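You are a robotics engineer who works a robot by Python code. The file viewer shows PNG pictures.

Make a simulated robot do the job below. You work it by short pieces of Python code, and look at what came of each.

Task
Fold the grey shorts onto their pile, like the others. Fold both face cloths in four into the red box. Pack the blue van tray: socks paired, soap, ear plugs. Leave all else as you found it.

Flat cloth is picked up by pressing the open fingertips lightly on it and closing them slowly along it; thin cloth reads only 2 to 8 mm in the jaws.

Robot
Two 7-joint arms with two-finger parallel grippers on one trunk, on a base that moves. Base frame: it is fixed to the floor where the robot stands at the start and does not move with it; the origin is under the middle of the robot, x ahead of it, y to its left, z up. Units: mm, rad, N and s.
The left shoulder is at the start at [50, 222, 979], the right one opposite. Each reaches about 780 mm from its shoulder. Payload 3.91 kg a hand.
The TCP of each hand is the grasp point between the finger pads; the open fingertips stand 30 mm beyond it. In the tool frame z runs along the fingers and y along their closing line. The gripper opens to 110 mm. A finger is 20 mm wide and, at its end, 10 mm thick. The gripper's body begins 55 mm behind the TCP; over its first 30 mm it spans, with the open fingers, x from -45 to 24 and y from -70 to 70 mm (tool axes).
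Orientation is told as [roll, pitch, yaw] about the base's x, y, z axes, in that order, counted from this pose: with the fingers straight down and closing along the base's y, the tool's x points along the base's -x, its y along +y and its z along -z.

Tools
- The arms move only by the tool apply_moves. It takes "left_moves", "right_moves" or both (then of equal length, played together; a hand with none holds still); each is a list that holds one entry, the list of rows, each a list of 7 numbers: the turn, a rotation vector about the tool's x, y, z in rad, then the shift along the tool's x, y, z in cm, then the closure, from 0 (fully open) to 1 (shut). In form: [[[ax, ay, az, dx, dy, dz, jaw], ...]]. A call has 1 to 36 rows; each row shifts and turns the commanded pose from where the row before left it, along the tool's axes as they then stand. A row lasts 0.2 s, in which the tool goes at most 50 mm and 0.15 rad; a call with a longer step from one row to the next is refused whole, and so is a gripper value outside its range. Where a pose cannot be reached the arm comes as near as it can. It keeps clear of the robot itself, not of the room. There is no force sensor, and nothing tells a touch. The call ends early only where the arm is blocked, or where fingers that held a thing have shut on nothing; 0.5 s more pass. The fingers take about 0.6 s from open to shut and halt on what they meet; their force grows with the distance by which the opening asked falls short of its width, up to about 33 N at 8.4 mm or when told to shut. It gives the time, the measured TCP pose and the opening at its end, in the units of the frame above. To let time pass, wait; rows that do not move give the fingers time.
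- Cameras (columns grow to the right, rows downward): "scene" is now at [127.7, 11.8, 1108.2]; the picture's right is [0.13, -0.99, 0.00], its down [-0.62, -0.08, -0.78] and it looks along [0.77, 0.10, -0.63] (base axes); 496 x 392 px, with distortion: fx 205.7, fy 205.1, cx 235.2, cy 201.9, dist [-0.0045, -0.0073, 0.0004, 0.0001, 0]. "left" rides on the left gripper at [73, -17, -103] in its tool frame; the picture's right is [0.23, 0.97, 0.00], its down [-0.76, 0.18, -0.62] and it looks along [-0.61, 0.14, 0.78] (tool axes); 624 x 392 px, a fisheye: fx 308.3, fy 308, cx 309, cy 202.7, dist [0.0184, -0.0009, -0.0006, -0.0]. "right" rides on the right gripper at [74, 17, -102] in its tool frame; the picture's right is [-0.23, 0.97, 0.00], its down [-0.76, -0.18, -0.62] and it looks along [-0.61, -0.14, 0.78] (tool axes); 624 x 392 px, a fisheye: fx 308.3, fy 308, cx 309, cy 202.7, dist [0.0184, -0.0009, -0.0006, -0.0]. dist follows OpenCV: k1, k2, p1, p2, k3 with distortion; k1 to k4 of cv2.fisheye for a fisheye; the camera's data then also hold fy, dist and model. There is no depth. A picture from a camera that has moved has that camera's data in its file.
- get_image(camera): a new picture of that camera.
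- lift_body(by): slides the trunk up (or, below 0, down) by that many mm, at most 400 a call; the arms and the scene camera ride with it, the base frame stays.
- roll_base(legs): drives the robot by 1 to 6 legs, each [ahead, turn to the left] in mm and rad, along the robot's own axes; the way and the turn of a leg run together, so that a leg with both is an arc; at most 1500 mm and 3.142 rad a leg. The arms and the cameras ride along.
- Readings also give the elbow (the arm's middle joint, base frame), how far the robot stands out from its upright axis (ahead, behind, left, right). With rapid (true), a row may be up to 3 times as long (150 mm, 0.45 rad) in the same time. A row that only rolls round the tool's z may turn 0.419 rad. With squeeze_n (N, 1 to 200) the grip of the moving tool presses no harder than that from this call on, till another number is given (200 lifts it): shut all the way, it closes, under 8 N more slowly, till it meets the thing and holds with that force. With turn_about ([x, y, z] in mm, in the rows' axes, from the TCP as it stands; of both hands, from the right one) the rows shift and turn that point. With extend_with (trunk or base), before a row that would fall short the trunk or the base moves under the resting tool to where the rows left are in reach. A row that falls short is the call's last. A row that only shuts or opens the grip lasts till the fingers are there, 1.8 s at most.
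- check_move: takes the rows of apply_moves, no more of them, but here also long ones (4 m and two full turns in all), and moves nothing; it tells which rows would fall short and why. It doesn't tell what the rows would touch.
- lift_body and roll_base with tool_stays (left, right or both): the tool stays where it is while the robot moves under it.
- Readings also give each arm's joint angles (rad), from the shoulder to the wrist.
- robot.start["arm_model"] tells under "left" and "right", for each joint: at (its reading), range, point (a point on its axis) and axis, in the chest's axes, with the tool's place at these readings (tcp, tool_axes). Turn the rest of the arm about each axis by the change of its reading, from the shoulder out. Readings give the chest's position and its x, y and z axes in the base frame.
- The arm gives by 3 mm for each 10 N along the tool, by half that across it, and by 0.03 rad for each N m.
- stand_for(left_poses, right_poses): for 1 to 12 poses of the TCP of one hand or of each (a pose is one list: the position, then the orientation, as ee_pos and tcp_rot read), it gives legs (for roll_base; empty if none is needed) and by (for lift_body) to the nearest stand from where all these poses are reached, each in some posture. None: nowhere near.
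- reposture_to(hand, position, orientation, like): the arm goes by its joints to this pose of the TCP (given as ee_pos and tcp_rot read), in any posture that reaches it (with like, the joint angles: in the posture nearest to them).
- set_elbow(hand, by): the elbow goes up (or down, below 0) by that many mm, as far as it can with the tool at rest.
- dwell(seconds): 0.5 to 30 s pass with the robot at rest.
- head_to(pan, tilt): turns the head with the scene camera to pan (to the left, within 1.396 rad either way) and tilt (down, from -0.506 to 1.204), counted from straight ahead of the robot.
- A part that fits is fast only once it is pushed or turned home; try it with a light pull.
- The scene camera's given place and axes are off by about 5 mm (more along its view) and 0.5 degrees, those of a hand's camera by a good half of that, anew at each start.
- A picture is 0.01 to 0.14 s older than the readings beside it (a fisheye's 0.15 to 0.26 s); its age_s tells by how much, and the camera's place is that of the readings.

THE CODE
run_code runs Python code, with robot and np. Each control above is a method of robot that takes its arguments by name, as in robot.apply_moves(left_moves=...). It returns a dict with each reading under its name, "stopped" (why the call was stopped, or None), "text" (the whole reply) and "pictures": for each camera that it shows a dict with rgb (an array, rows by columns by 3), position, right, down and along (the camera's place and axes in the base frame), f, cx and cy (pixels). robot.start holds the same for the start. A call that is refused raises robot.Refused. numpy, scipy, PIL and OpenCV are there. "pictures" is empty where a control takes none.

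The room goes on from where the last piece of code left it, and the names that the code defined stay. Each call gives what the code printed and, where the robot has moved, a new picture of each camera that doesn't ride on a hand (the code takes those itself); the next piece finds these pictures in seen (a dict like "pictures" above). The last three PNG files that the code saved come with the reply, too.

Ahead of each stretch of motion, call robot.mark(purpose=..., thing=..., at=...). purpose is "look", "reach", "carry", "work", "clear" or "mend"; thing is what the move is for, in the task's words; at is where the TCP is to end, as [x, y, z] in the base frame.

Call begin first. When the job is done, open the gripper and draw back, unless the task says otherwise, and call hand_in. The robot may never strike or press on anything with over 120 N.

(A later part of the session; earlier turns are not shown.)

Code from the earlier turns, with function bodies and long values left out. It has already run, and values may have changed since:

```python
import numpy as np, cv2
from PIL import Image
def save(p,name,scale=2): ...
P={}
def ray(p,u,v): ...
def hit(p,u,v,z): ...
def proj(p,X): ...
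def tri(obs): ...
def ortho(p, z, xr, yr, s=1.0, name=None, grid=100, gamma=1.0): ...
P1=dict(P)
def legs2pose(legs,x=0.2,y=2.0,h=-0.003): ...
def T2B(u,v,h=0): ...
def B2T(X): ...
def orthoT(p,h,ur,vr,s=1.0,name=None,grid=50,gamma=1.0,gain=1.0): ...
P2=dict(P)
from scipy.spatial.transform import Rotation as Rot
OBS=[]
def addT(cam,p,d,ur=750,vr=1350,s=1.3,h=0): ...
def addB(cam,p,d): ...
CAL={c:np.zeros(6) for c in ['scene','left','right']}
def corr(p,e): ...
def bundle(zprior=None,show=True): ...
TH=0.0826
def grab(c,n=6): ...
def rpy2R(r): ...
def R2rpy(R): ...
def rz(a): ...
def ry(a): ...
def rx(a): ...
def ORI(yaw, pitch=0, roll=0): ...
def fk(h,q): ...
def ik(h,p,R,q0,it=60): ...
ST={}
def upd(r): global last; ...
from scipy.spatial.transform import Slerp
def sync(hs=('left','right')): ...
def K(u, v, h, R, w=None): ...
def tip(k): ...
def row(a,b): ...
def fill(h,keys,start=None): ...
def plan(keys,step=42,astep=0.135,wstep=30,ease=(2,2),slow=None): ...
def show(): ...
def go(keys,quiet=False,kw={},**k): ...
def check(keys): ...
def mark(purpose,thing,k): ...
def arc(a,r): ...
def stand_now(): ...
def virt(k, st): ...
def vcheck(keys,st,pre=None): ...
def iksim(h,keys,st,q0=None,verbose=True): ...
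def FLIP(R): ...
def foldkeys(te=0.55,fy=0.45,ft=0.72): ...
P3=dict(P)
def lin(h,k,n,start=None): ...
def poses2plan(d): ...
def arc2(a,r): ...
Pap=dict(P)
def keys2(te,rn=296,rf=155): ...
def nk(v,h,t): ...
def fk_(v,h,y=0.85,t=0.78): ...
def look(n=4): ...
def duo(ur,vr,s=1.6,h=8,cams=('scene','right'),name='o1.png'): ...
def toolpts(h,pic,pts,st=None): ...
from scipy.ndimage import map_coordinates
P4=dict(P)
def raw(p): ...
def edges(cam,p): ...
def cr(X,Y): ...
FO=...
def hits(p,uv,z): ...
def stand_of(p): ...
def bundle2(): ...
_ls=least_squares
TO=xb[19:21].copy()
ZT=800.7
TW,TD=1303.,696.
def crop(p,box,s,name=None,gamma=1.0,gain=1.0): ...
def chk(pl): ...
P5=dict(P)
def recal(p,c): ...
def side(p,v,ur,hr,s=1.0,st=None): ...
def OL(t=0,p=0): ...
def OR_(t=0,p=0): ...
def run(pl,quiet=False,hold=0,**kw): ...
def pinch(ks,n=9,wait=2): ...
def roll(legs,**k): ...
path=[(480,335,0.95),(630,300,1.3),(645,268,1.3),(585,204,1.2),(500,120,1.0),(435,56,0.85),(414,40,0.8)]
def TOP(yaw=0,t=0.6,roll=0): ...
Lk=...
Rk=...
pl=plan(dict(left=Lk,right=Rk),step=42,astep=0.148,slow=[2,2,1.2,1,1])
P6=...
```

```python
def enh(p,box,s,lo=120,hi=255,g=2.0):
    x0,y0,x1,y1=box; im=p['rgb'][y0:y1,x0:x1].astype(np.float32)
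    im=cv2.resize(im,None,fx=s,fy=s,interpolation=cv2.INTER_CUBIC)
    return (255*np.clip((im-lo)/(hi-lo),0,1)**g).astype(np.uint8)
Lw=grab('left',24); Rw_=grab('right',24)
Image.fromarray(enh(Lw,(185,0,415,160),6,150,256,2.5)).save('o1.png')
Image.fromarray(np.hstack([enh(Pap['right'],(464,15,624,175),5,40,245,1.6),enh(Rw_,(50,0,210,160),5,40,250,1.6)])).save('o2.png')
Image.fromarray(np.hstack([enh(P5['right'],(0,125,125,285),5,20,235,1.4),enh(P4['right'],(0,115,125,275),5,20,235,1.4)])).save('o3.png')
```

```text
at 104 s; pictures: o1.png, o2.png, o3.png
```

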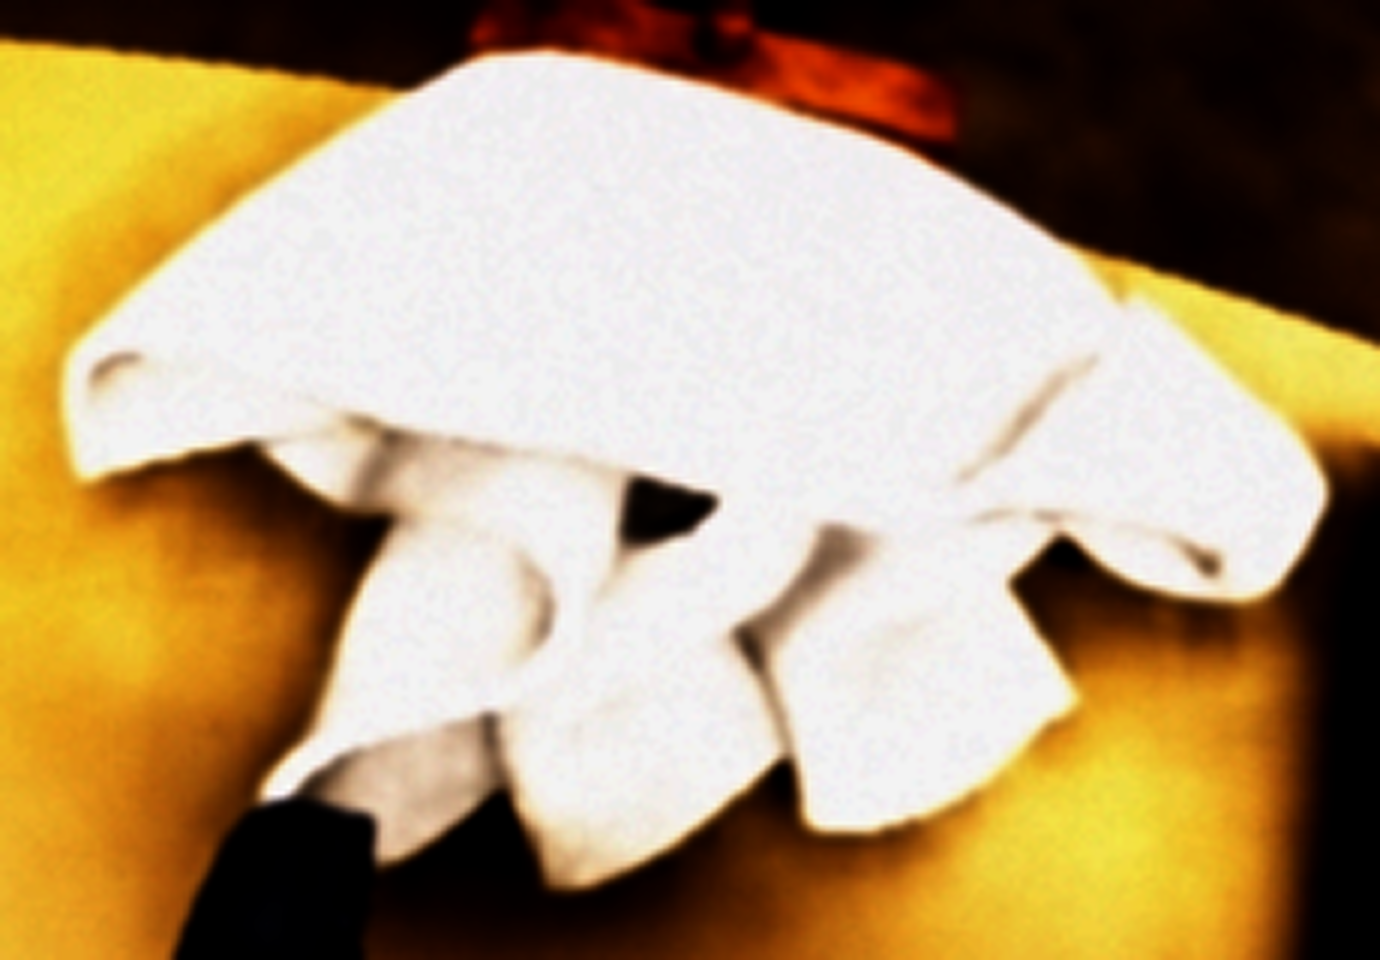

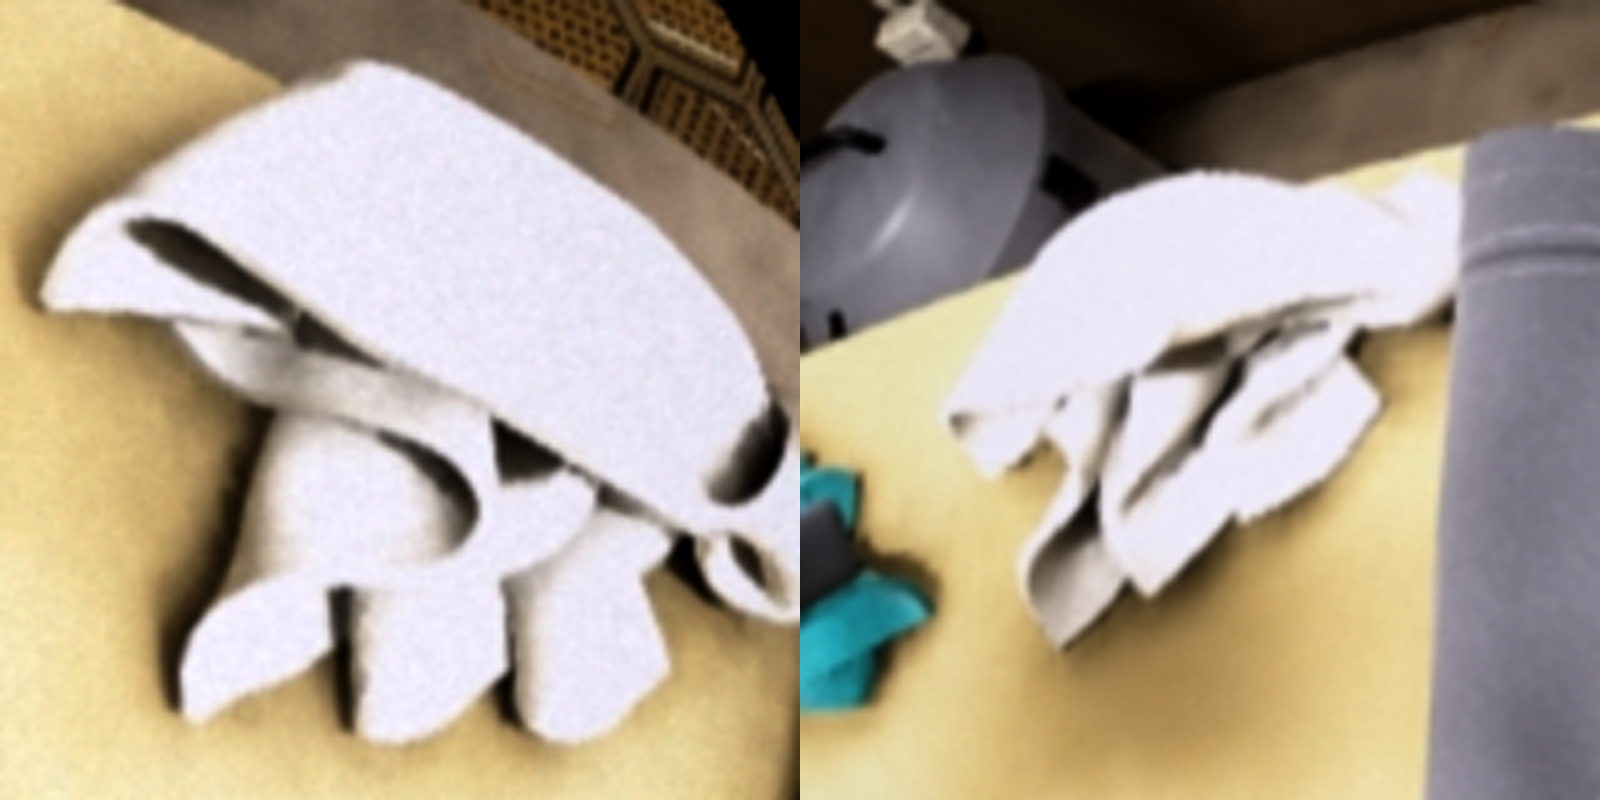

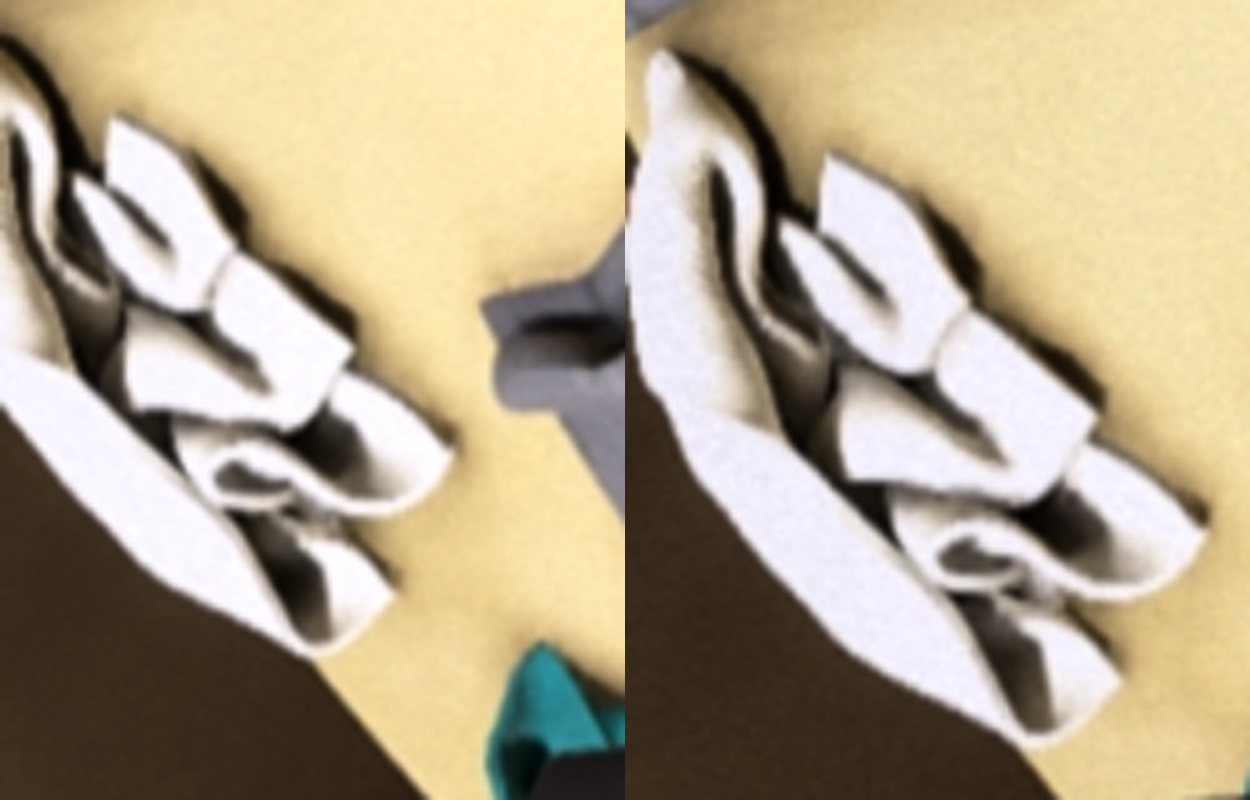

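```python
def px(o,s,x,y): return (o[0]+x/s-.5,o[1]+y/s-.5)
Pa=recal(Pap['right'],'right'); Pb=P5['right']
def tT(obs):
    X,e=tri([(p,*uv) for p,uv in obs]); print(np.round(B2T(X),1),e); return B2T(X)
print('C1'); tT([(Lw,px((185,0),6,1080,700)),(Pa,px((464,15),5,670,665)),(Rw_,px((50,0),5,583,402)),(Pb,px((0,125),5,115,113))])
print('C2'); tT([(Pa,px((464,15),5,672,540)),(Rw_,px((50,0),5,560,325)),(Pb,px((0,125),5,75,172))])
print('lobe3 front'); tT([(Lw,px((185,0),6,805,825)),(Rw_,px((50,0),5,440,520)),(Pb,px((0,125),5,235,245))])
print('lobe2 front'); tT([(Lw,px((185,0),6,555,885)),(Rw_,px((50,0),5,345,598)),(Pb,px((0,125),5,352,348))])
print('lobe1'); tT([(Lw,px((185,0),6,378,865)),(Pa,px((464,15),5,195,722)),(Rw_,px((50,0),5,262,645)),(Pb,px((0,125),5,455,455))])
print('lobe0'); tT([(Lw,px((185,0),6,85,480)),(Pa,px((464,15),5,42,300)),(Rw_,px((50,0),5,190,478)),(Pb,px((0,125),5,397,597))])
a=orthoT(Lw,12,(500,720),(590,860),4,gamma=5,grid=25); Image.fromarray(a).save('o1.png')
Image.fromarray(enh(Lw,(0,10,170,150),7,40,256,1.3)).save('o2.png')
Image.fromarray(np.hstack([enh(P3['right'],(420,40,610,260),4,0,230,1.2),enh(Pap['right'],(255,0,455,220),4,0,230,1.2)])).save('o3.png')
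```

```text
C1
[602.4 658.5   6.2] [array([-2.4,  4. ]), array([-0.3,  0.3]), array([ 0.1, -3. ]), array([-0.7, -0.2])]
C2
[626.6 669.4  11.8] [array([-0.7,  2. ]), array([-0.6, -1.9]), array([ 0.3, -0.4])]
lobe3 front
[566.7 704.2  14.7] [array([-1.6,  4. ]), array([-0.2, -3.1]), array([ 0.1, -0.6])]
lobe2 front
[547.1 744.5  12.2] [array([-2.6,  5.1]), array([-0. , -3.5]), array([-0.3, -0.9])]
lobe1
[536.4 781.6  11.3] [array([-11.1,  12.2]), array([ 2.7, -3.6]), array([ 1. , -4.1]), array([-3.2, -3.3])]
lobe0
[603.6 840.3  11.5] [array([-2.3,  5.1]), array([ 0.1, -0.4]), array([-0.6, -3.1]), array([-0.1, -1.3])]
at 104 s; pictures: o1.png, o2.png, o3.png
```

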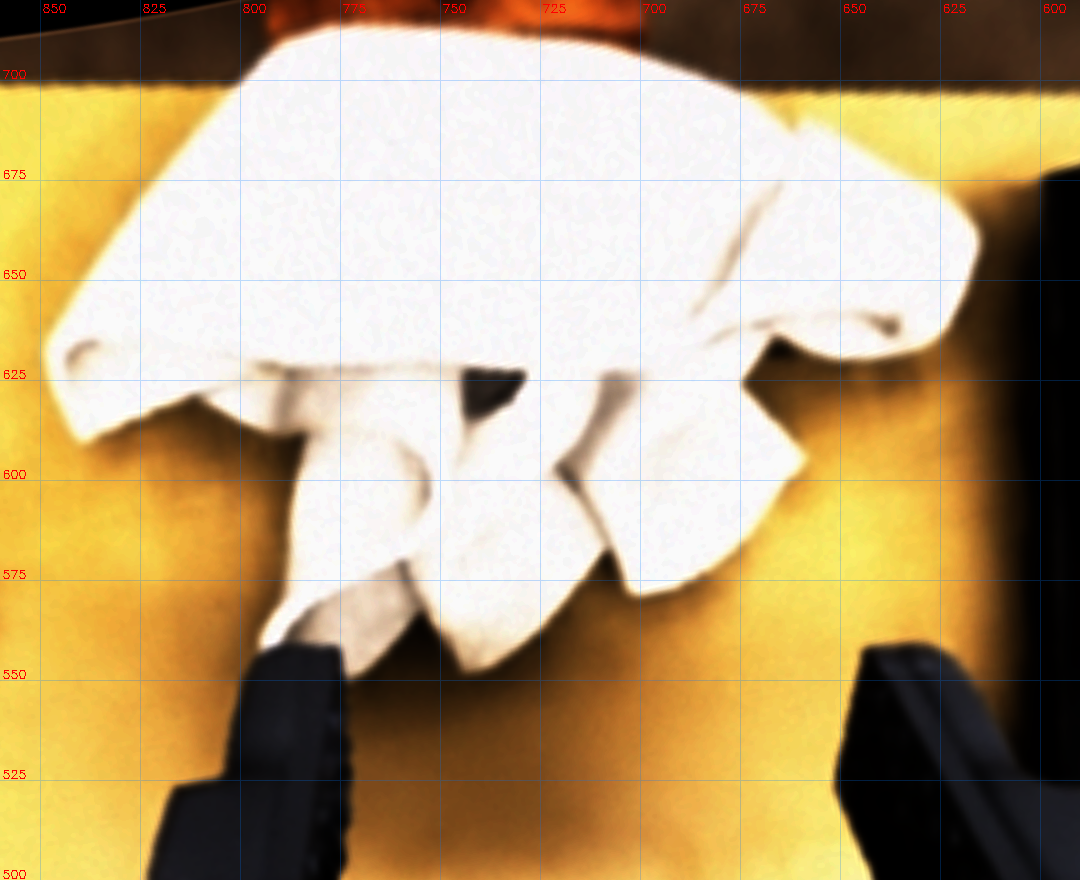

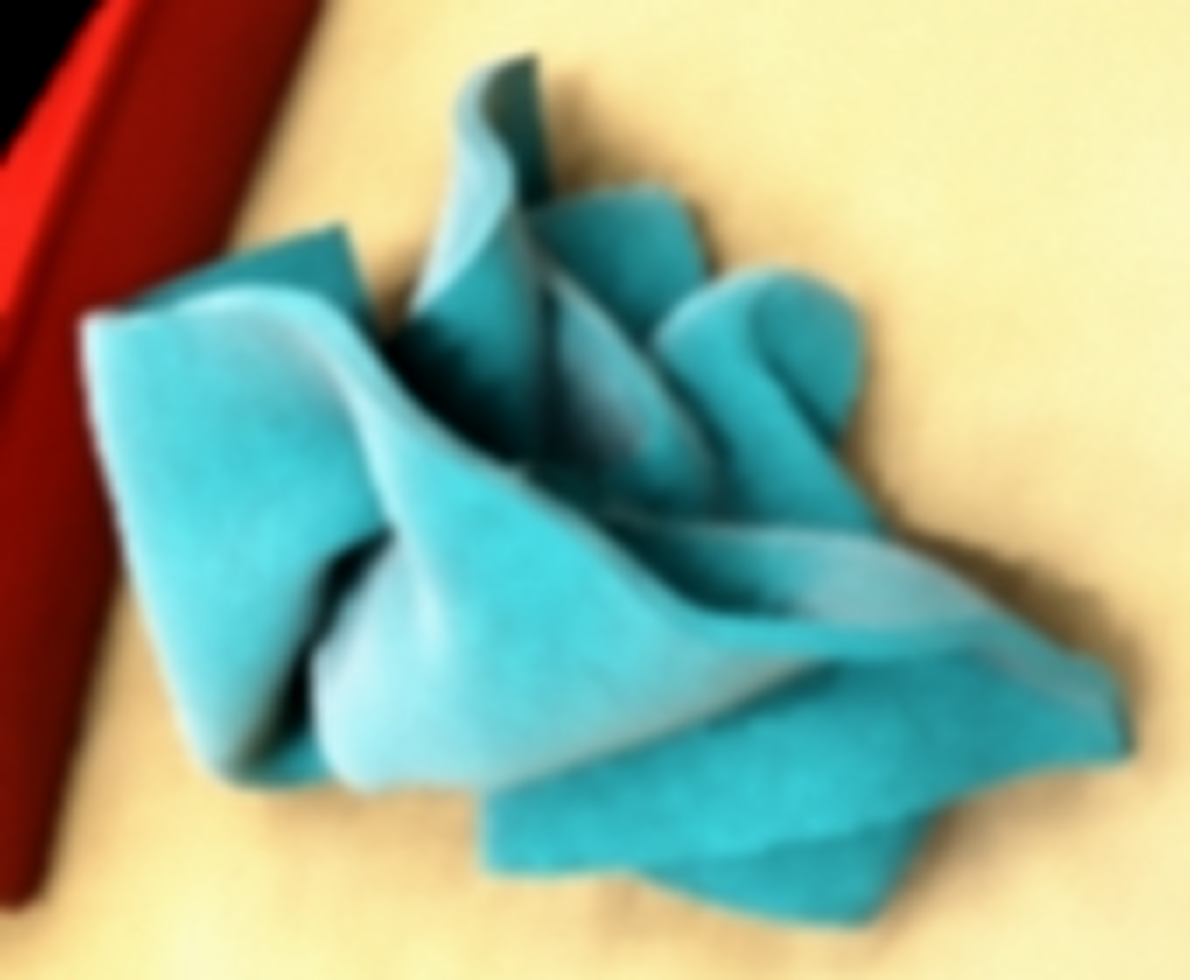

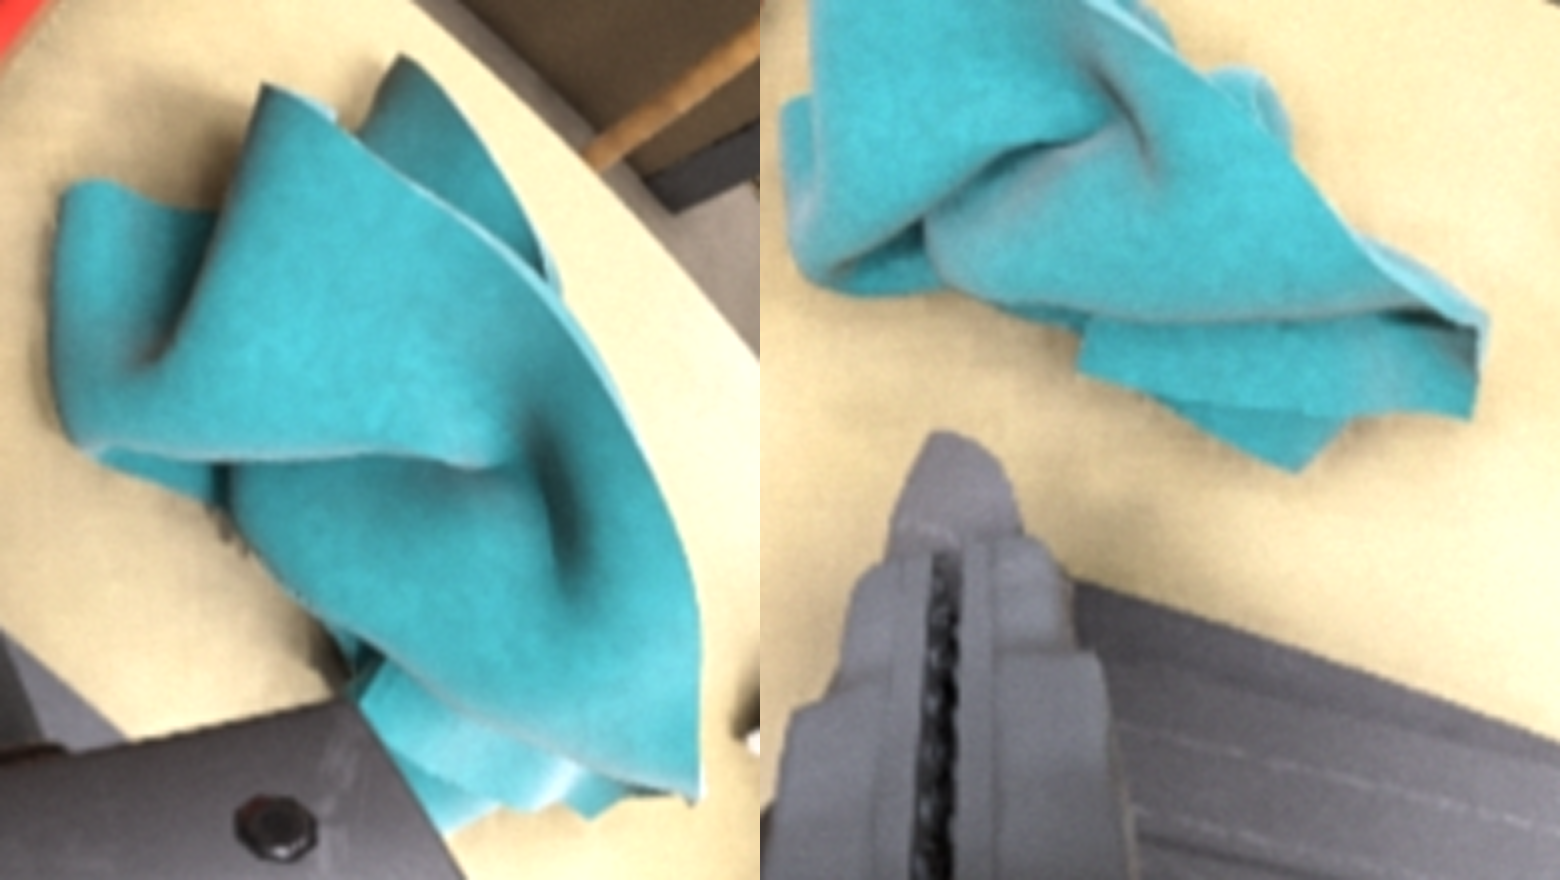

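```python
L2=grab('left',8)
g=lambda p:cv2.cvtColor(p['rgb'],cv2.COLOR_RGB2GRAY).astype(np.float32)[0:130,100:520]
print('shift',cv2.phaseCorrelate(g(P6['left']),g(L2)), raw(L2)['position']-raw(Lw)['position'], raw(L2)['age_s'])
for c,p in (('left',Lw),('right',Rw_),('scene',P6['scene'])):
    E=edges(c,raw(p))
    for e in 'fbrl':
        X=[B2T(hit(p,*uv,ZT)) for k,uv,sc in E if k==e]
        if X: print(c,e,[(int(x[0]),int(x[1])) for x in X])
```

```text
shift ((-0.0013950604646311149, 0.50017282644842), 0.9910393674350734) [0. 0. 0.] 0.231
left b [(701, 254), (702, 294), (702, 334), (703, 577), (704, 618), (705, 658), (706, 821)]
right b [(693, 539), (692, 579), (692, 659), (689, 1015), (689, 1054)]
scene f [(0, 219), (0, 259), (-1, 339), (-2, 379), (-1, 419), (-1, 499), (-1, 539), (-1, 579), (-1, 619), (-1, 659), (-1, 700), (-1, 739), (0, 820)]
scene b [(696, 259), (701, 299), (696, 339), (702, 862), (699, 901), (699, 941), (698, 981)]
scene r [(99, 1), (139, 1), (179, 0), (219, 2)]
at 104 s; pictures: none, as the robot has not moved
```

```python
def edges2(cam,p):
    pc=corr(p,CAL[cam]); rgb=p['rgb'].astype(float); out=[]
    for e,pts,nrm in(('f',[(0,v) for v in range(20,1300,30)],(-1,0)),('b',[(TD,v) for v in range(20,1300,30)],(1,0)),('r',[(u,0) for u in range(20,680,30)],(0,-1)),('l',[(u,TW) for u in range(20,680,30)],(0,1))):
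        for u,v in pts:
            a=proj(pc,T2B(u,v,0)); b=proj(pc,T2B(u+nrm[0],v+nrm[1],0)); c=proj(pc,T2B(u+nrm[1],v+nrm[0],0))
            if not np.isfinite(a).all(): continue
            t=(c-a)/np.linalg.norm(c-a); n=np.array([t[1],-t[0]]); sc=n@(b-a); n=n*np.sign(sc); sc=abs(sc)
            L=max(6,min(22,4+12*sc)); ss=np.arange(-L,L,.25); q=a+ss[:,None]*n
            if q[:,0].min()<1 or q[:,1].min()<1 or q[:,0].max()>rgb.shape[1]-2 or q[:,1].max()>rgb.shape[0]-2: continue
            pr=np.stack([map_coordinates(rgb[...,k],[q[:,1],q[:,0]],order=1) for k in range(3)],1); lum=pr.mean(1)
            g=lum[:-8]-lum[8:]
            cand=[i for i in range(8,len(g)-8) if g[i]>28 and g[i]>=g[max(0,i-6):i+7].max()]
            if not cand: continue
            i=cand[-1]+4; inn=pr[i-11]; ou=pr[i+11]
            if not(inn[0]>165 and inn[1]>150 and (inn[0]-inn[2]>20 or inn.min()>245) and ou.mean()<inn.mean()-45): continue
            if abs(ou[0]-ou[2])<6 or ou[2]>ou[0]: continue
            mid=(inn.mean()+ou.mean())/2; seg=lum[i-11:i+12]; j=np.argmax(seg<mid)
            s=ss[i-11+j]-.25*(mid-seg[j])/(seg[j-1]-seg[j]+1e-9)
            out.append((e,a+s*n,sc))
    return out
SETS=[(P1,0),(P2,1),(P5,2),(dict(scene=P6['scene'],left=Lw,right=Rw_),3)]
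STC={0:(0,0),1:(277,392),2:(277,392),3:tuple(ST['cp'][:2])}
XO=[]  # free 3-D points: name, cam, pic, stand, uv
for n,L in dict(C1=[('left',Lw,3,px((185,0),6,1080,700)),('right',Rw_,3,px((50,0),5,583,402)),('right',Pb,2,px((0,125),5,115,113))],
  l2=[('left',Lw,3,px((185,0),6,555,885)),('right',Rw_,3,px((50,0),5,345,598)),('right',Pb,2,px((0,125),5,352,348))],
  l0=[('left',Lw,3,px((185,0),6,85,480)),('right',Rw_,3,px((50,0),5,190,478)),('right',Pb,2,px((0,125),5,397,597))]).items():
    for c,p,s,uv in L: XO.append((n,c,raw(p),s,uv))
def bundle3():
    EO=[(c,raw(PP[c]),s,edges2(c,raw(PP[c]))) for PP,s in SETS for c in('scene','left','right') if c in PP]
    print([len(e[3]) for e in EO])
    cams=['scene','left','right']; ns=max(s for _,s in SETS)+1
    names=sorted({o[2] for o in OBS if o[2][0] not in 'wF'}); xn=sorted({o[0] for o in XO})
    X0=[hit(corr(o[1],CAL[o[0]]),o[3],o[4],803)[:2] for o in [[o for o in OBS if o[2]==n][0] for n in names]]
    Y0=[tri([(corr(o[2],CAL[o[1]]),*o[4]) for o in XO if o[0]==n])[0] for n in xn]
    iS=28; iP=iS+3*ns; iY=iP+2*len(names)
    x0=np.r_[np.concatenate([CAL[c] for c in cams]),ZT,TO,TH,TW,TD,10,2,0,0,np.zeros(3*ns),np.ravel(X0),np.ravel(Y0)]
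    sc=np.ones(len(x0)); sc[[3,4,5,9,10,11,15,16,17,21]+[iS+3*k+2 for k in range(ns)]]=0.002
    def pc(x,cam,p,s):
        q=corr(p,x[6*cams.index(cam):6*cams.index(cam)+6]); d=x[iS+3*s:iS+3*s+3]; M=rz(d[2]); cen=np.r_[STC[s],0]
        q['position']=M@(q['position']-cen)+cen+[d[0],d[1],0]
        for k in('right','down','along'): q[k]=M@q[k]
        return q
    RAYS=[np.array([np.stack([p['right'],p['down'],p['along']])@ray(p,*uv) for e,uv,s_ in E]).reshape(-1,3) for c,p,s,E in EO]
    def res(x,parts=False):
        o1=[];o2=[];o3=[];o4=[]
        for cam,p,n,u,v in OBS:
            if n in names:
                i=iP+2*names.index(n); o1+=list((proj(pc(x,cam,p,stand_of(p)),[x[i],x[i+1],x[18]+3])-[u,v])/0.6)
        for n,cam,p,s,uv in XO:
            i=iY+3*xn.index(n); o1+=list((proj(pc(x,cam,p,s),x[i:i+3])-uv)/0.7)
        Rt=rz(x[21])
        for (c,p,s,E),D in zip(EO,RAYS):
            if not E: continue
            q=pc(x,c,p,s); d=D@np.stack([q['right'],q['down'],q['along']]); X=q['position']+d*((x[18]-q['position'][2])/d[:,2:3])
            T=(X-[x[19],x[20],0])@Rt
            o2+=[({'f':t[0],'b':t[0]-x[23],'r':t[1],'l':t[1]-x[22]}[e])*s_/1.0 for t,(e,uv,s_) in zip(T,E)]
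        for cam,p,st,w,L in FO:
            q=corr(p,x[6*cams.index(cam):6*cams.index(cam)+6])
            for sy,sx,uv in L: o3+=list((proj(q,st['p']+st['R']@[sx*x[24]+x[27],sy*(w+x[25])/2,30+x[26]])-uv)/0.8)
        for j,c in enumerate(cams):
            sp,sr=(5,0.009) if c=='scene' else (3,0.005)
            o4+=list(x[6*j:6*j+3]/sp)+list(x[6*j+3:6*j+6]/sr)
        o4+=[(x[18]-800.5)/1.0,(x[24]-10),x[25]/2,x[26]/1.5,x[27]/1]+list(x[iS:iP]/np.tile([3,3,.004],ns))
        return (o1,o2,o3,o4) if parts else np.array(o1+o2+o3+o4)
    g=lambda y: res(x0+y*sc)
    jac=lambda y: np.stack([(g(y+1e-3*e)-g0)/1e-3 for g0 in [g(y)] for e in np.eye(len(y))],1)
    s=_ls(g,np.zeros(len(x0)),jac=jac,loss='soft_l1',f_scale=1.5,max_nfev=10); x=x0+s.x*sc
    print('z',x[18],'table',x[19:24],'fing',x[24:28],'stands',np.round(x[iS:iP],4))
    for j,c in enumerate(cams): print(c,np.round(x[6*j:6*j+3],1),np.round(x[6*j+3:6*j+6],4))
    o=res(x,True); print([np.round(np.median(np.abs(a)),2) for a in o],np.round(o[0][-18:],1),np.round(o[2],1))
    return x
xc=bundle3()
```

```text
[77, 65, 37, 29, 24, 30, 40, 16, 13, 41, 17, 14]
z 800.7062526057385 table [ 5.63427493e+02 -4.48152145e+02  7.28379316e-02  1.29533270e+03
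  6.94971976e+02] fing [ 9.43125158  1.23812471 -1.82988052 -1.68126739] stands [-7.9810e-01  1.0920e+00  1.0000e-03  4.1418e+00 -5.9500e-01  2.0000e-04
  5.5370e-01  1.1630e-01  1.7000e-03 -3.6001e+00 -5.9260e-01  4.0000e-04]
scene [-3.  -1.8  1.7] [-0.0098  0.0138  0.0101]
left [ 2.1 -2.4  3.4] [ 0.0104 -0.0031  0.0059]
right [ 2.5  4.  -0.6] [ 0.0015 -0.0082  0.0086]
[np.float64(0.49), np.float64(0.24), np.float64(0.65), np.float64(0.62)] [-0.5  1.1  0.6 -1.6 -0.2  0.5 -0.8  1.3  0.8 -3.2 -0.5  0.2 -0.6  1.1
  0.6 -2.5 -0.5  0.2] [-0.3 -0.1  0.7 -1.6  1.3 -0.1  0.6  1.6  0.9  0.9 -1.2 -0.1 -0.2 -0.6]
at 104 s; pictures: none, as the robot has not moved
```

```python
def mirror_tri(p,a,b,st):
    M=rz(st[2]).T; o=M@(p['position']-[st[0],st[1],ZT]); d1=M@ray(p,a[0]/2,a[1]/2); d2=M@ray(p,b[0]/2,b[1]/2)
    F=np.diag([1,-1,1]); A=np.zeros((3,3)); bb=np.zeros(3)
    for oo,d in((o,d1),(F@o,F@d2)):
        N=np.eye(3)-np.outer(d,d); A+=N; bb+=N@oo
    X=np.linalg.solve(A,bb); return np.round(X), round(np.linalg.norm(np.cross(X-o,d1)))
pL=recal(P3['left'],'left'); s1=(277,392,0.709)
for n,a,b in [('hip motor',(138,278),(335,383)),('cover outer top',(195,122),(440,185)),('thigh cover low corner',(185,135),(410,305)),('thigh cover 2',(238,182),(368,280)),('thigh cover top out',(215,120),(415,297)),('pelvis corner',(62,347),(348,437)),('thigh low out',(262,25),(470,205))]:
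    print(n,mirror_tri(pL,a,b,s1))
save(P3['left'],'o1.png')
Pr=recal(Pap['right'],'right'); P3r=recal(P3['right'],'right')
print('box rim FR'); tT([(Pr,(408/2,156/2)),(P3r,(724/2,238/2))])
print('box rim FL'); tT([(Pr,(183/2,108/2)),(P3r,(368/2,10/2))])
print('box foot FR'); print(B2T(hit(Pr,440/2,184/2,ZT)))
a=orthoT(recal(P2['scene'],'scene'),58,(450,750),(1050,1350),2.5,grid=25); b=orthoT(recal(P5['scene'],'scene'),58,(450,750),(1050,1350),2.5,grid=25)
Image.fromarray(np.hstack([a,b])).save('o2.png')
```

```text
hip motor (array([-20., 121.,   4.]), 1)
cover outer top (array([  26.,  131., -186.]), 54)
thigh cover low corner (array([  31.,  152., -100.]), 4)
thigh cover 2 (array([ 30.,  88., -96.]), 3)
thigh cover top out (array([  53.,  141., -108.]), 11)
pelvis corner (array([-26., 159.,  67.]), 14)
thigh low out (array([  72.,  155., -218.]), 5)
box rim FR
[ 506.4 1101.7   23.8] [array([ 1.1, -3.6]), array([-2.9,  3.9])]
box rim FL
[ 516.9 1378.6  -23.8] [array([ 0.8, -3.3]), array([-2.2,  3.8])]
box foot FR
[ 496.75125441 1089.41312807    0.        ]
at 104 s; pictures: o1.png, o2.png
```

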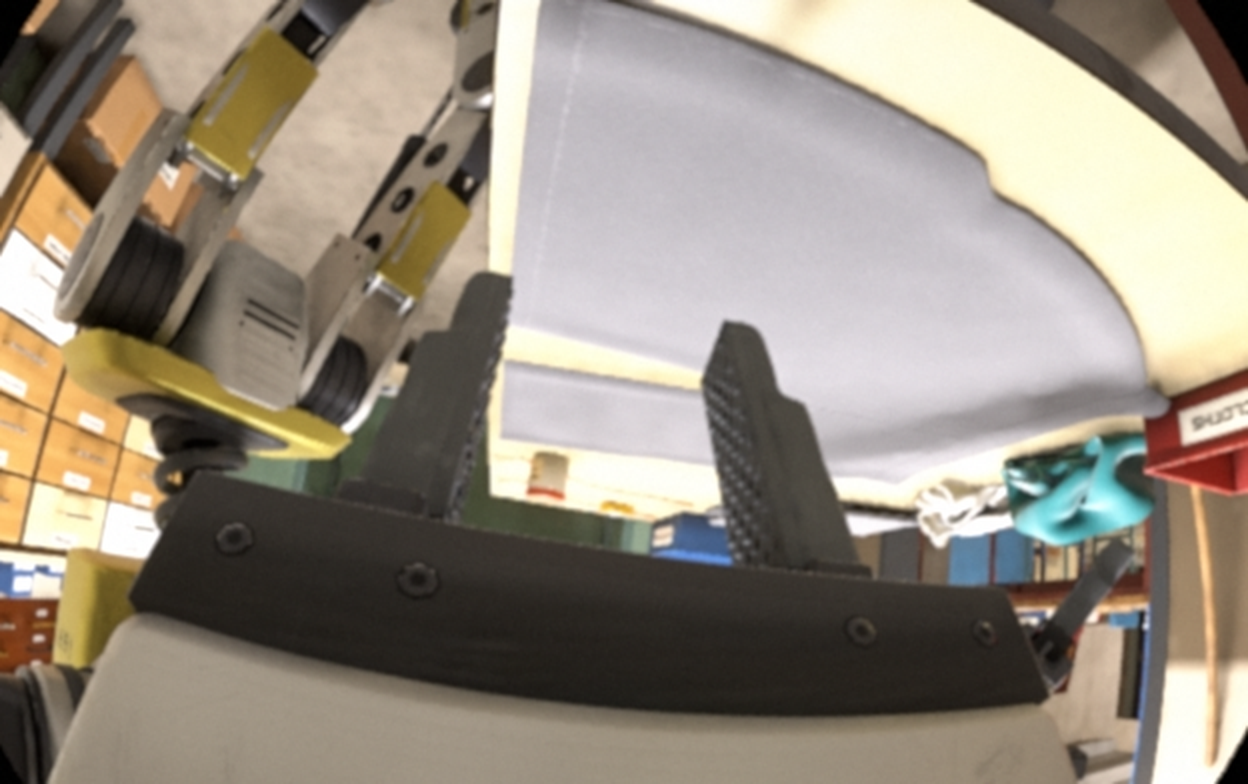

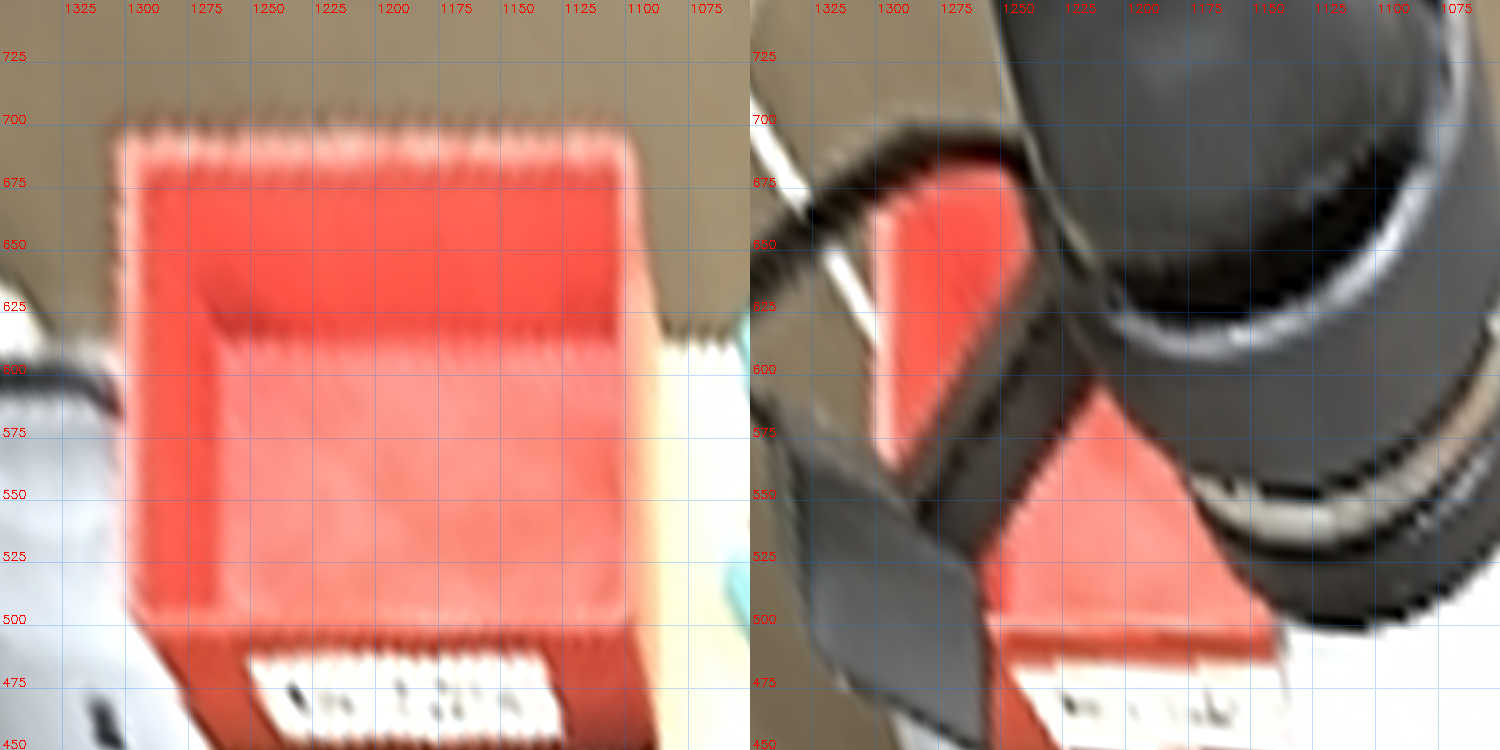

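```python
Rg=TOP(-0.18,0.82)
Lk=[K(585,685,75,Rg,40),K(606,676,34,Rg,32)]
print(check(dict(left=Lk+[K(608,676,5,Rg,32)]))['stopped'])
iksim('left',Lk+[K(608,676,5,Rg,32)],stand_now())
mark("reach","the white face cloth's corner",K(608,676,8,Rg))
pl=plan(dict(left=Lk))
if chk(pl):
    run(pl,hold=2); look(8)
    Image.fromarray(enh(P['left'],(160,0,480,240),4,100,256,2.5)).save('o1.png')
    a=orthoT(P['left'],5,(540,680),(610,750),6,gamma=4,grid=10); Image.fromarray(a).save('o2.png')
    Image.fromarray(enh(P['right'],(20,0,240,180),5,20,250,1.4)).save('o3.png')
```

```text
every row is in reach
None
l [585. 685.  75.] err 0 0.00 [ 1.42  0.53 -1.83  0.98  1.2  -0.46 -2.54] reach 536 elb [174. 814. 323.] wr [427. 714. 225.]
l [606. 676.  34.] err 0 0.00 [ 1.31  0.36 -1.79  0.66  1.42 -0.38 -2.83] reach 567 elb [186. 766. 290.] wr [447. 705. 184.]
l [608. 676.   5.] err 5 0.01 [ 1.28  0.3  -1.92  0.56  1.57 -0.29 -2.87] reach 574 elb [188. 749. 280.] wr [444. 702. 156.]
NOTE ["left joints allow a turn about the tool's z of: [0.175, -6.109]"]
rows 9
left tip [606.5 675.5  33.6] cmd [606. 676.  34.] ang err 0.002 w 31.4 q [ 1.3   0.36 -1.76  0.65  1.42 -0.39 -2.85] elb [186. 765. 288.]
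right tip [440.6 400.5 230.2] cmd [440. 400. 230.] ang err 0.003 w 79.4 q [ 1.7   0.5  -1.64  1.71 -2.09  1.2   1.14] elb [181. 109. 401.]
chest [-138.  457.  368.] hd 0.002 t 106.4
at 106 s; pictures: scene, o1.png, o2.png, o3.png
```

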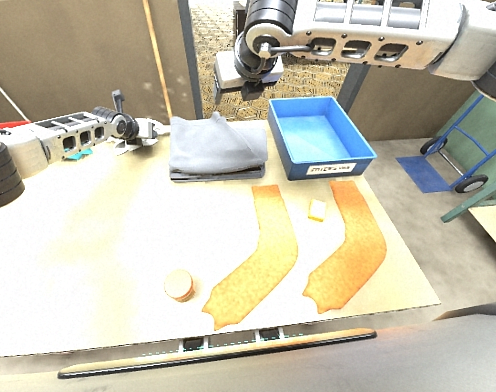

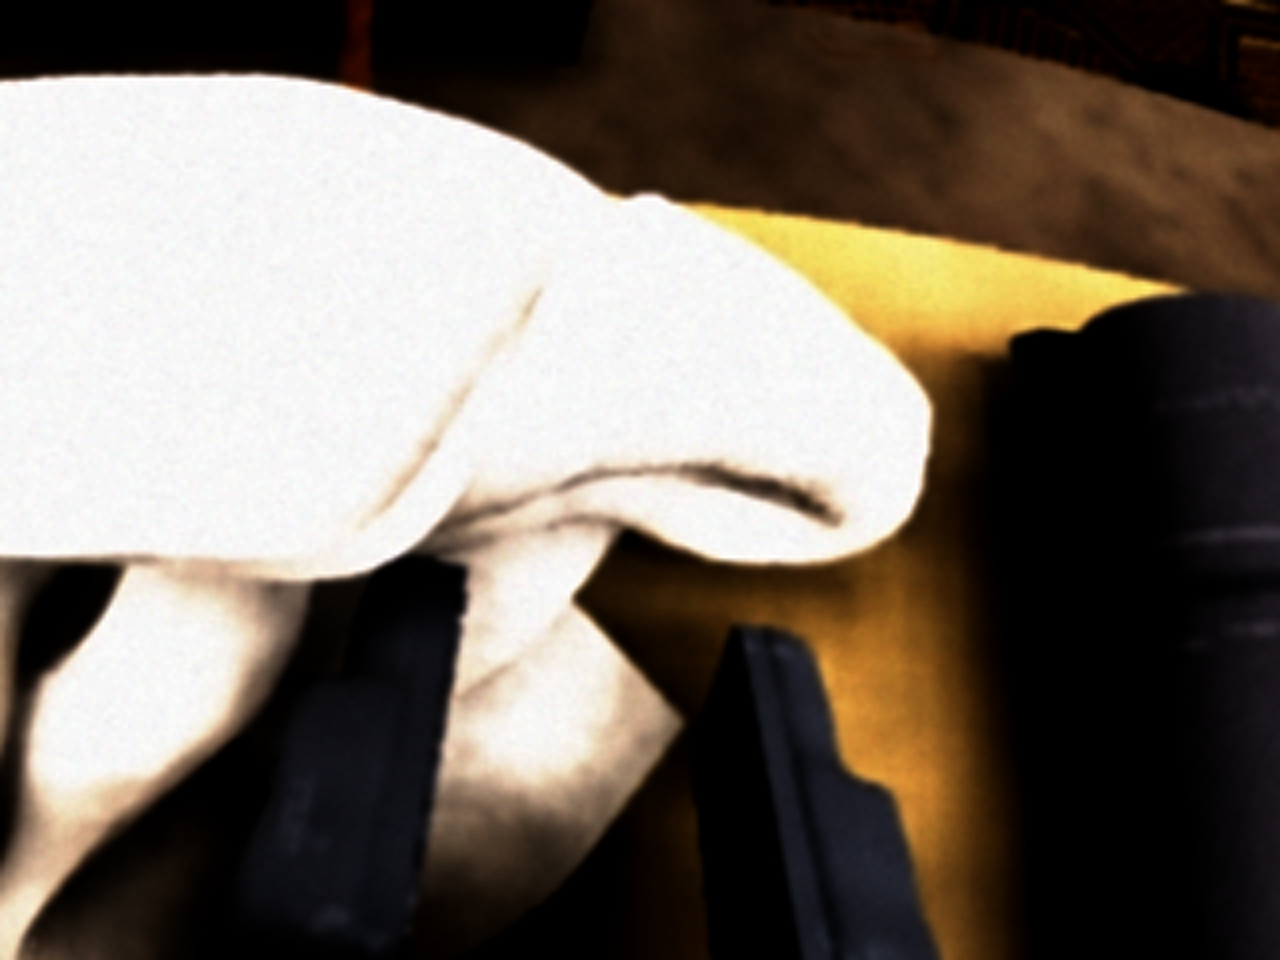

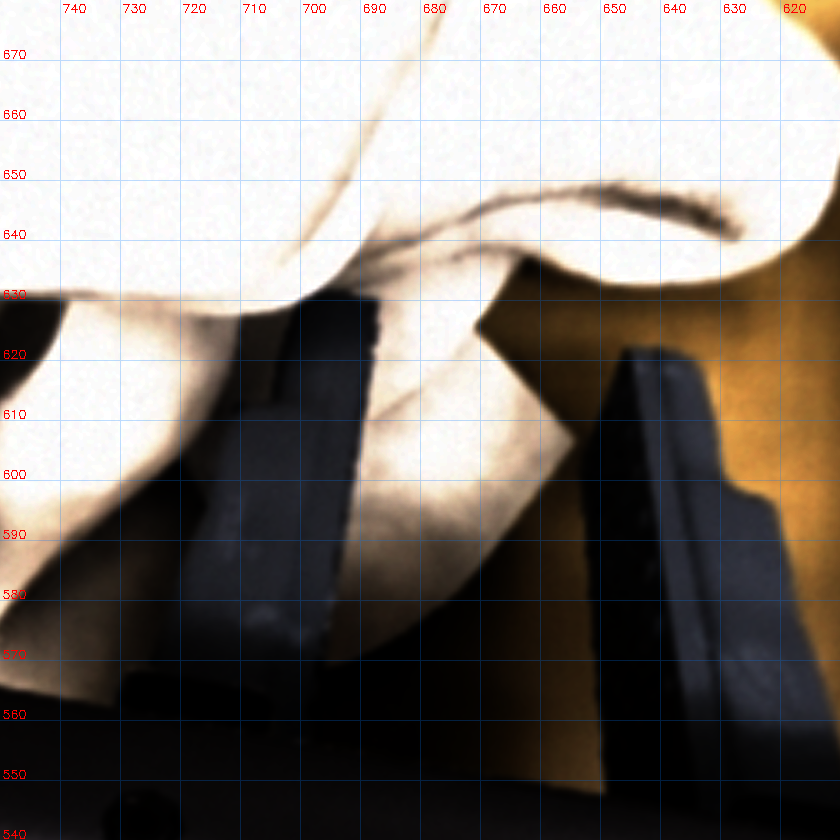

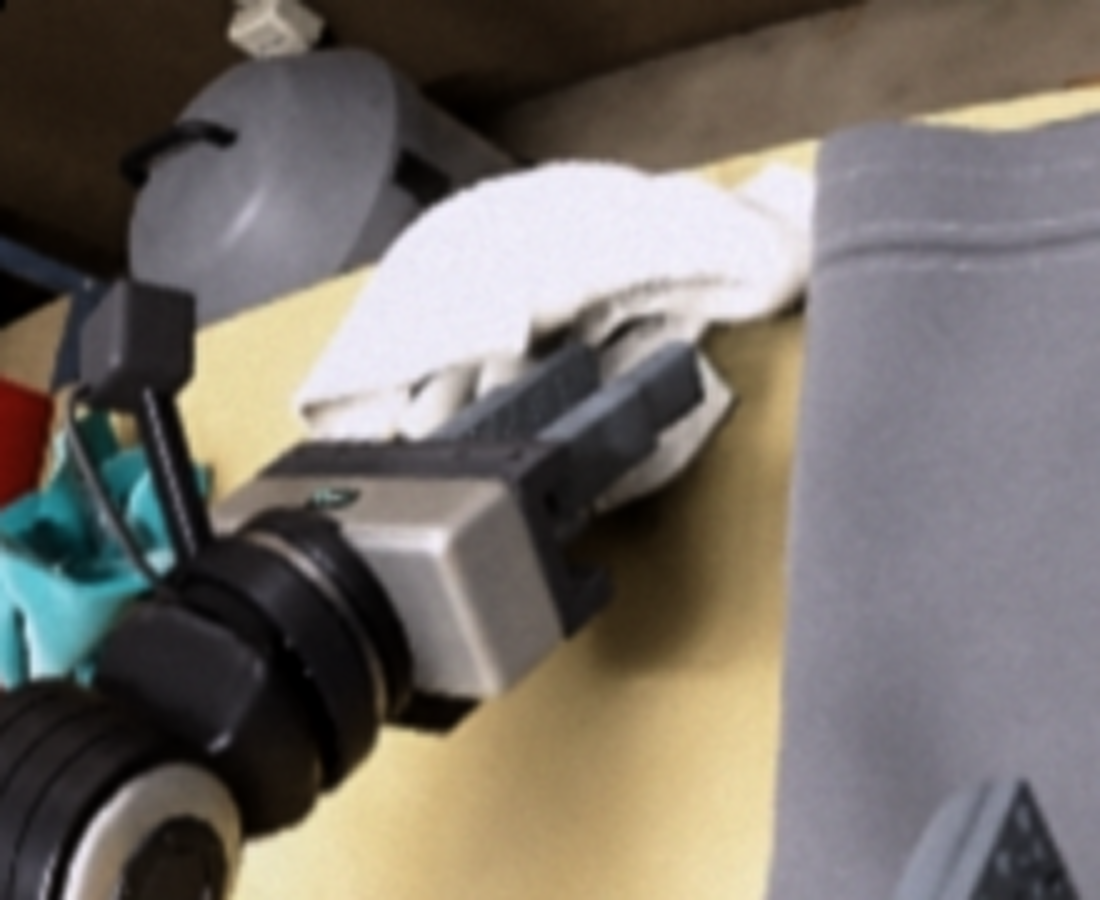

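```python
k=K(604,673,6,Rg,36)
mark("reach","the white face cloth's corner",k)
run(plan(dict(left=[k]),step=14,ease=(1,1)))
mark("work","pinch the white face cloth's corner",k)
pinch(dict(left=K(604,673,6,Rg,0)),7)
look(4); Image.fromarray(enh(P['left'],(160,0,480,240),4,30,256,1.5)).save('o1.png')
```

```text
NOTE ["left joints allow a turn about the tool's z of: [0.0, -6.109]"]
rows 4
left tip [606.5 673.4  14.7] cmd [604. 673.   6.] ang err 0.016 w 34.2 q [ 1.24  0.3  -1.73  0.55  1.45 -0.34 -2.93] elb [185. 750. 272.]
right tip [439.  400.1 231. ] cmd [440. 400. 230.] ang err 0.004 w 79.4 q [ 1.7   0.5  -1.64  1.71 -2.09  1.2   1.14] elb [181. 109. 401.]
chest [-140.  456.  369.] hd 0.002 t 107.7
NOTE ["left joints allow a turn about the tool's z of: [0.0, -6.109]"]
rows 9
left tip [608.  675.2  14.6] cmd [604. 673.   6.] ang err 0.022 w 5.8 q [ 1.24  0.3  -1.73  0.54  1.45 -0.34 -2.93] elb [185. 749. 271.]
right tip [439.6 400.3 231. ] cmd [440. 400. 230.] ang err 0.004 w 79.4 q [ 1.7   0.5  -1.64  1.71 -2.09  1.2   1.14] elb [181. 109. 401.]
chest [-139.  456.  368.] hd 0.002 t 114.6
at 115 s; pictures: scene, o1.png
```

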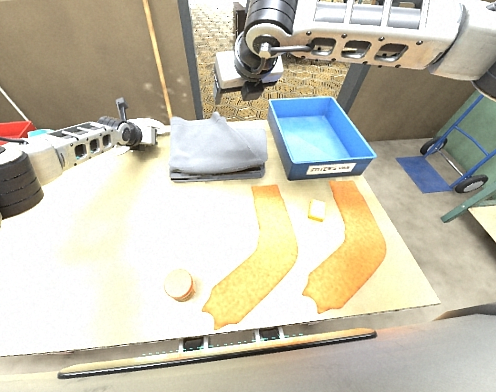

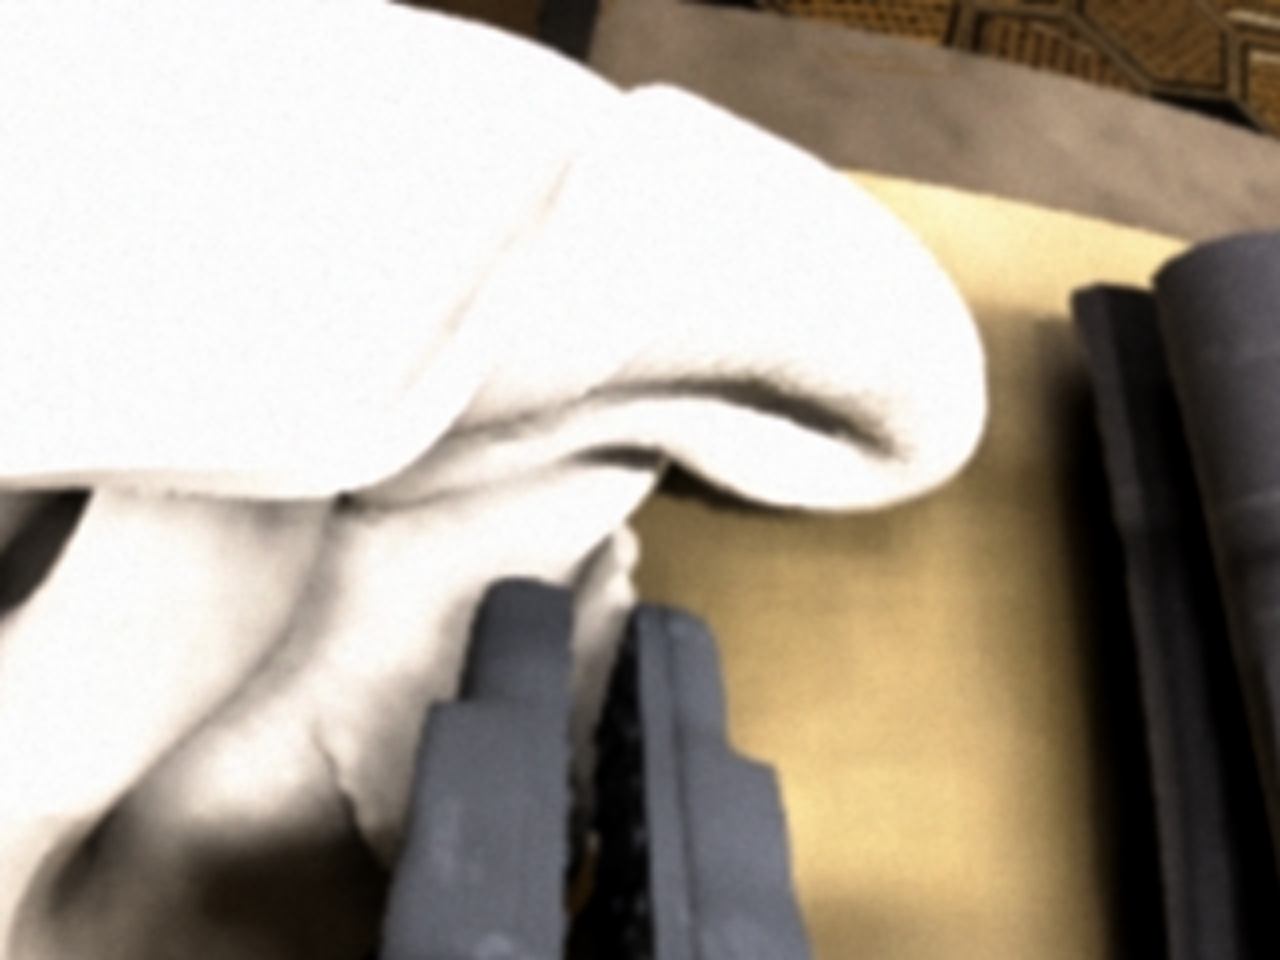

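```python
print('shelf foot',B2T(hit(recal(P2['scene'],'scene'),375/3,685/3,0)),B2T(hit(recal(P2['scene'],'scene'),20/3,845/3,0)))
Lk=[K(595,685,60,TOP(-0.18,0.82),0),K(540,720,220,TOP(-0.1,0.8),0),K(420,690,400,TOP(0,0.8),0),K(330,600,490,TOP(0,0.8),0)]
Rk=[None,K(400,370,235,TOP(0.3,0.7),70),K(330,310,245,TOP(0.45,0.7),60),K(260,270,250,TOP(0.6,0.7),50)]
mark("carry","the white face cloth",Lk[-1])
pl=plan(dict(left=Lk,right=Rk),step=40,slow=[1.6,1.1,1,1])
if chk(pl):
    run(pl,hold=1); upd(robot.head_to(pan=0.1,tilt=0.62)); look(3); save(P['scene'],'scene.png',3); save(P['left'],'left.png')
```

```text
shelf foot [ -59.5887643 2386.4287957 -800.7      ] [-851.75785101 2473.7773066  -800.7       ]
NOTE ["left joints allow a turn about the tool's z of: [0.873, -4.887]", "right joints allow a turn about the tool's z of: [2.443, -3.491]"]
rows 20
left tip [330.2 599.6 489.9] cmd [330. 600. 490.] ang err 0.001 w 2.6 q [ 2.38  0.69 -1.56  1.84  1.58 -1.58 -2.  ] elb [ 79. 853. 543.]
right tip [260.6 270.5 250. ] cmd [260. 270. 250.] ang err 0.002 w 50.2 q [ 1.74  1.36 -1.52  2.43 -1.73  1.07  0.55] elb [ -8. -53. 382.]
chest [-138.  457.  368.] hd 0.002 t 119.2
at 124 s; pictures: scene, scene.png, left.png
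```

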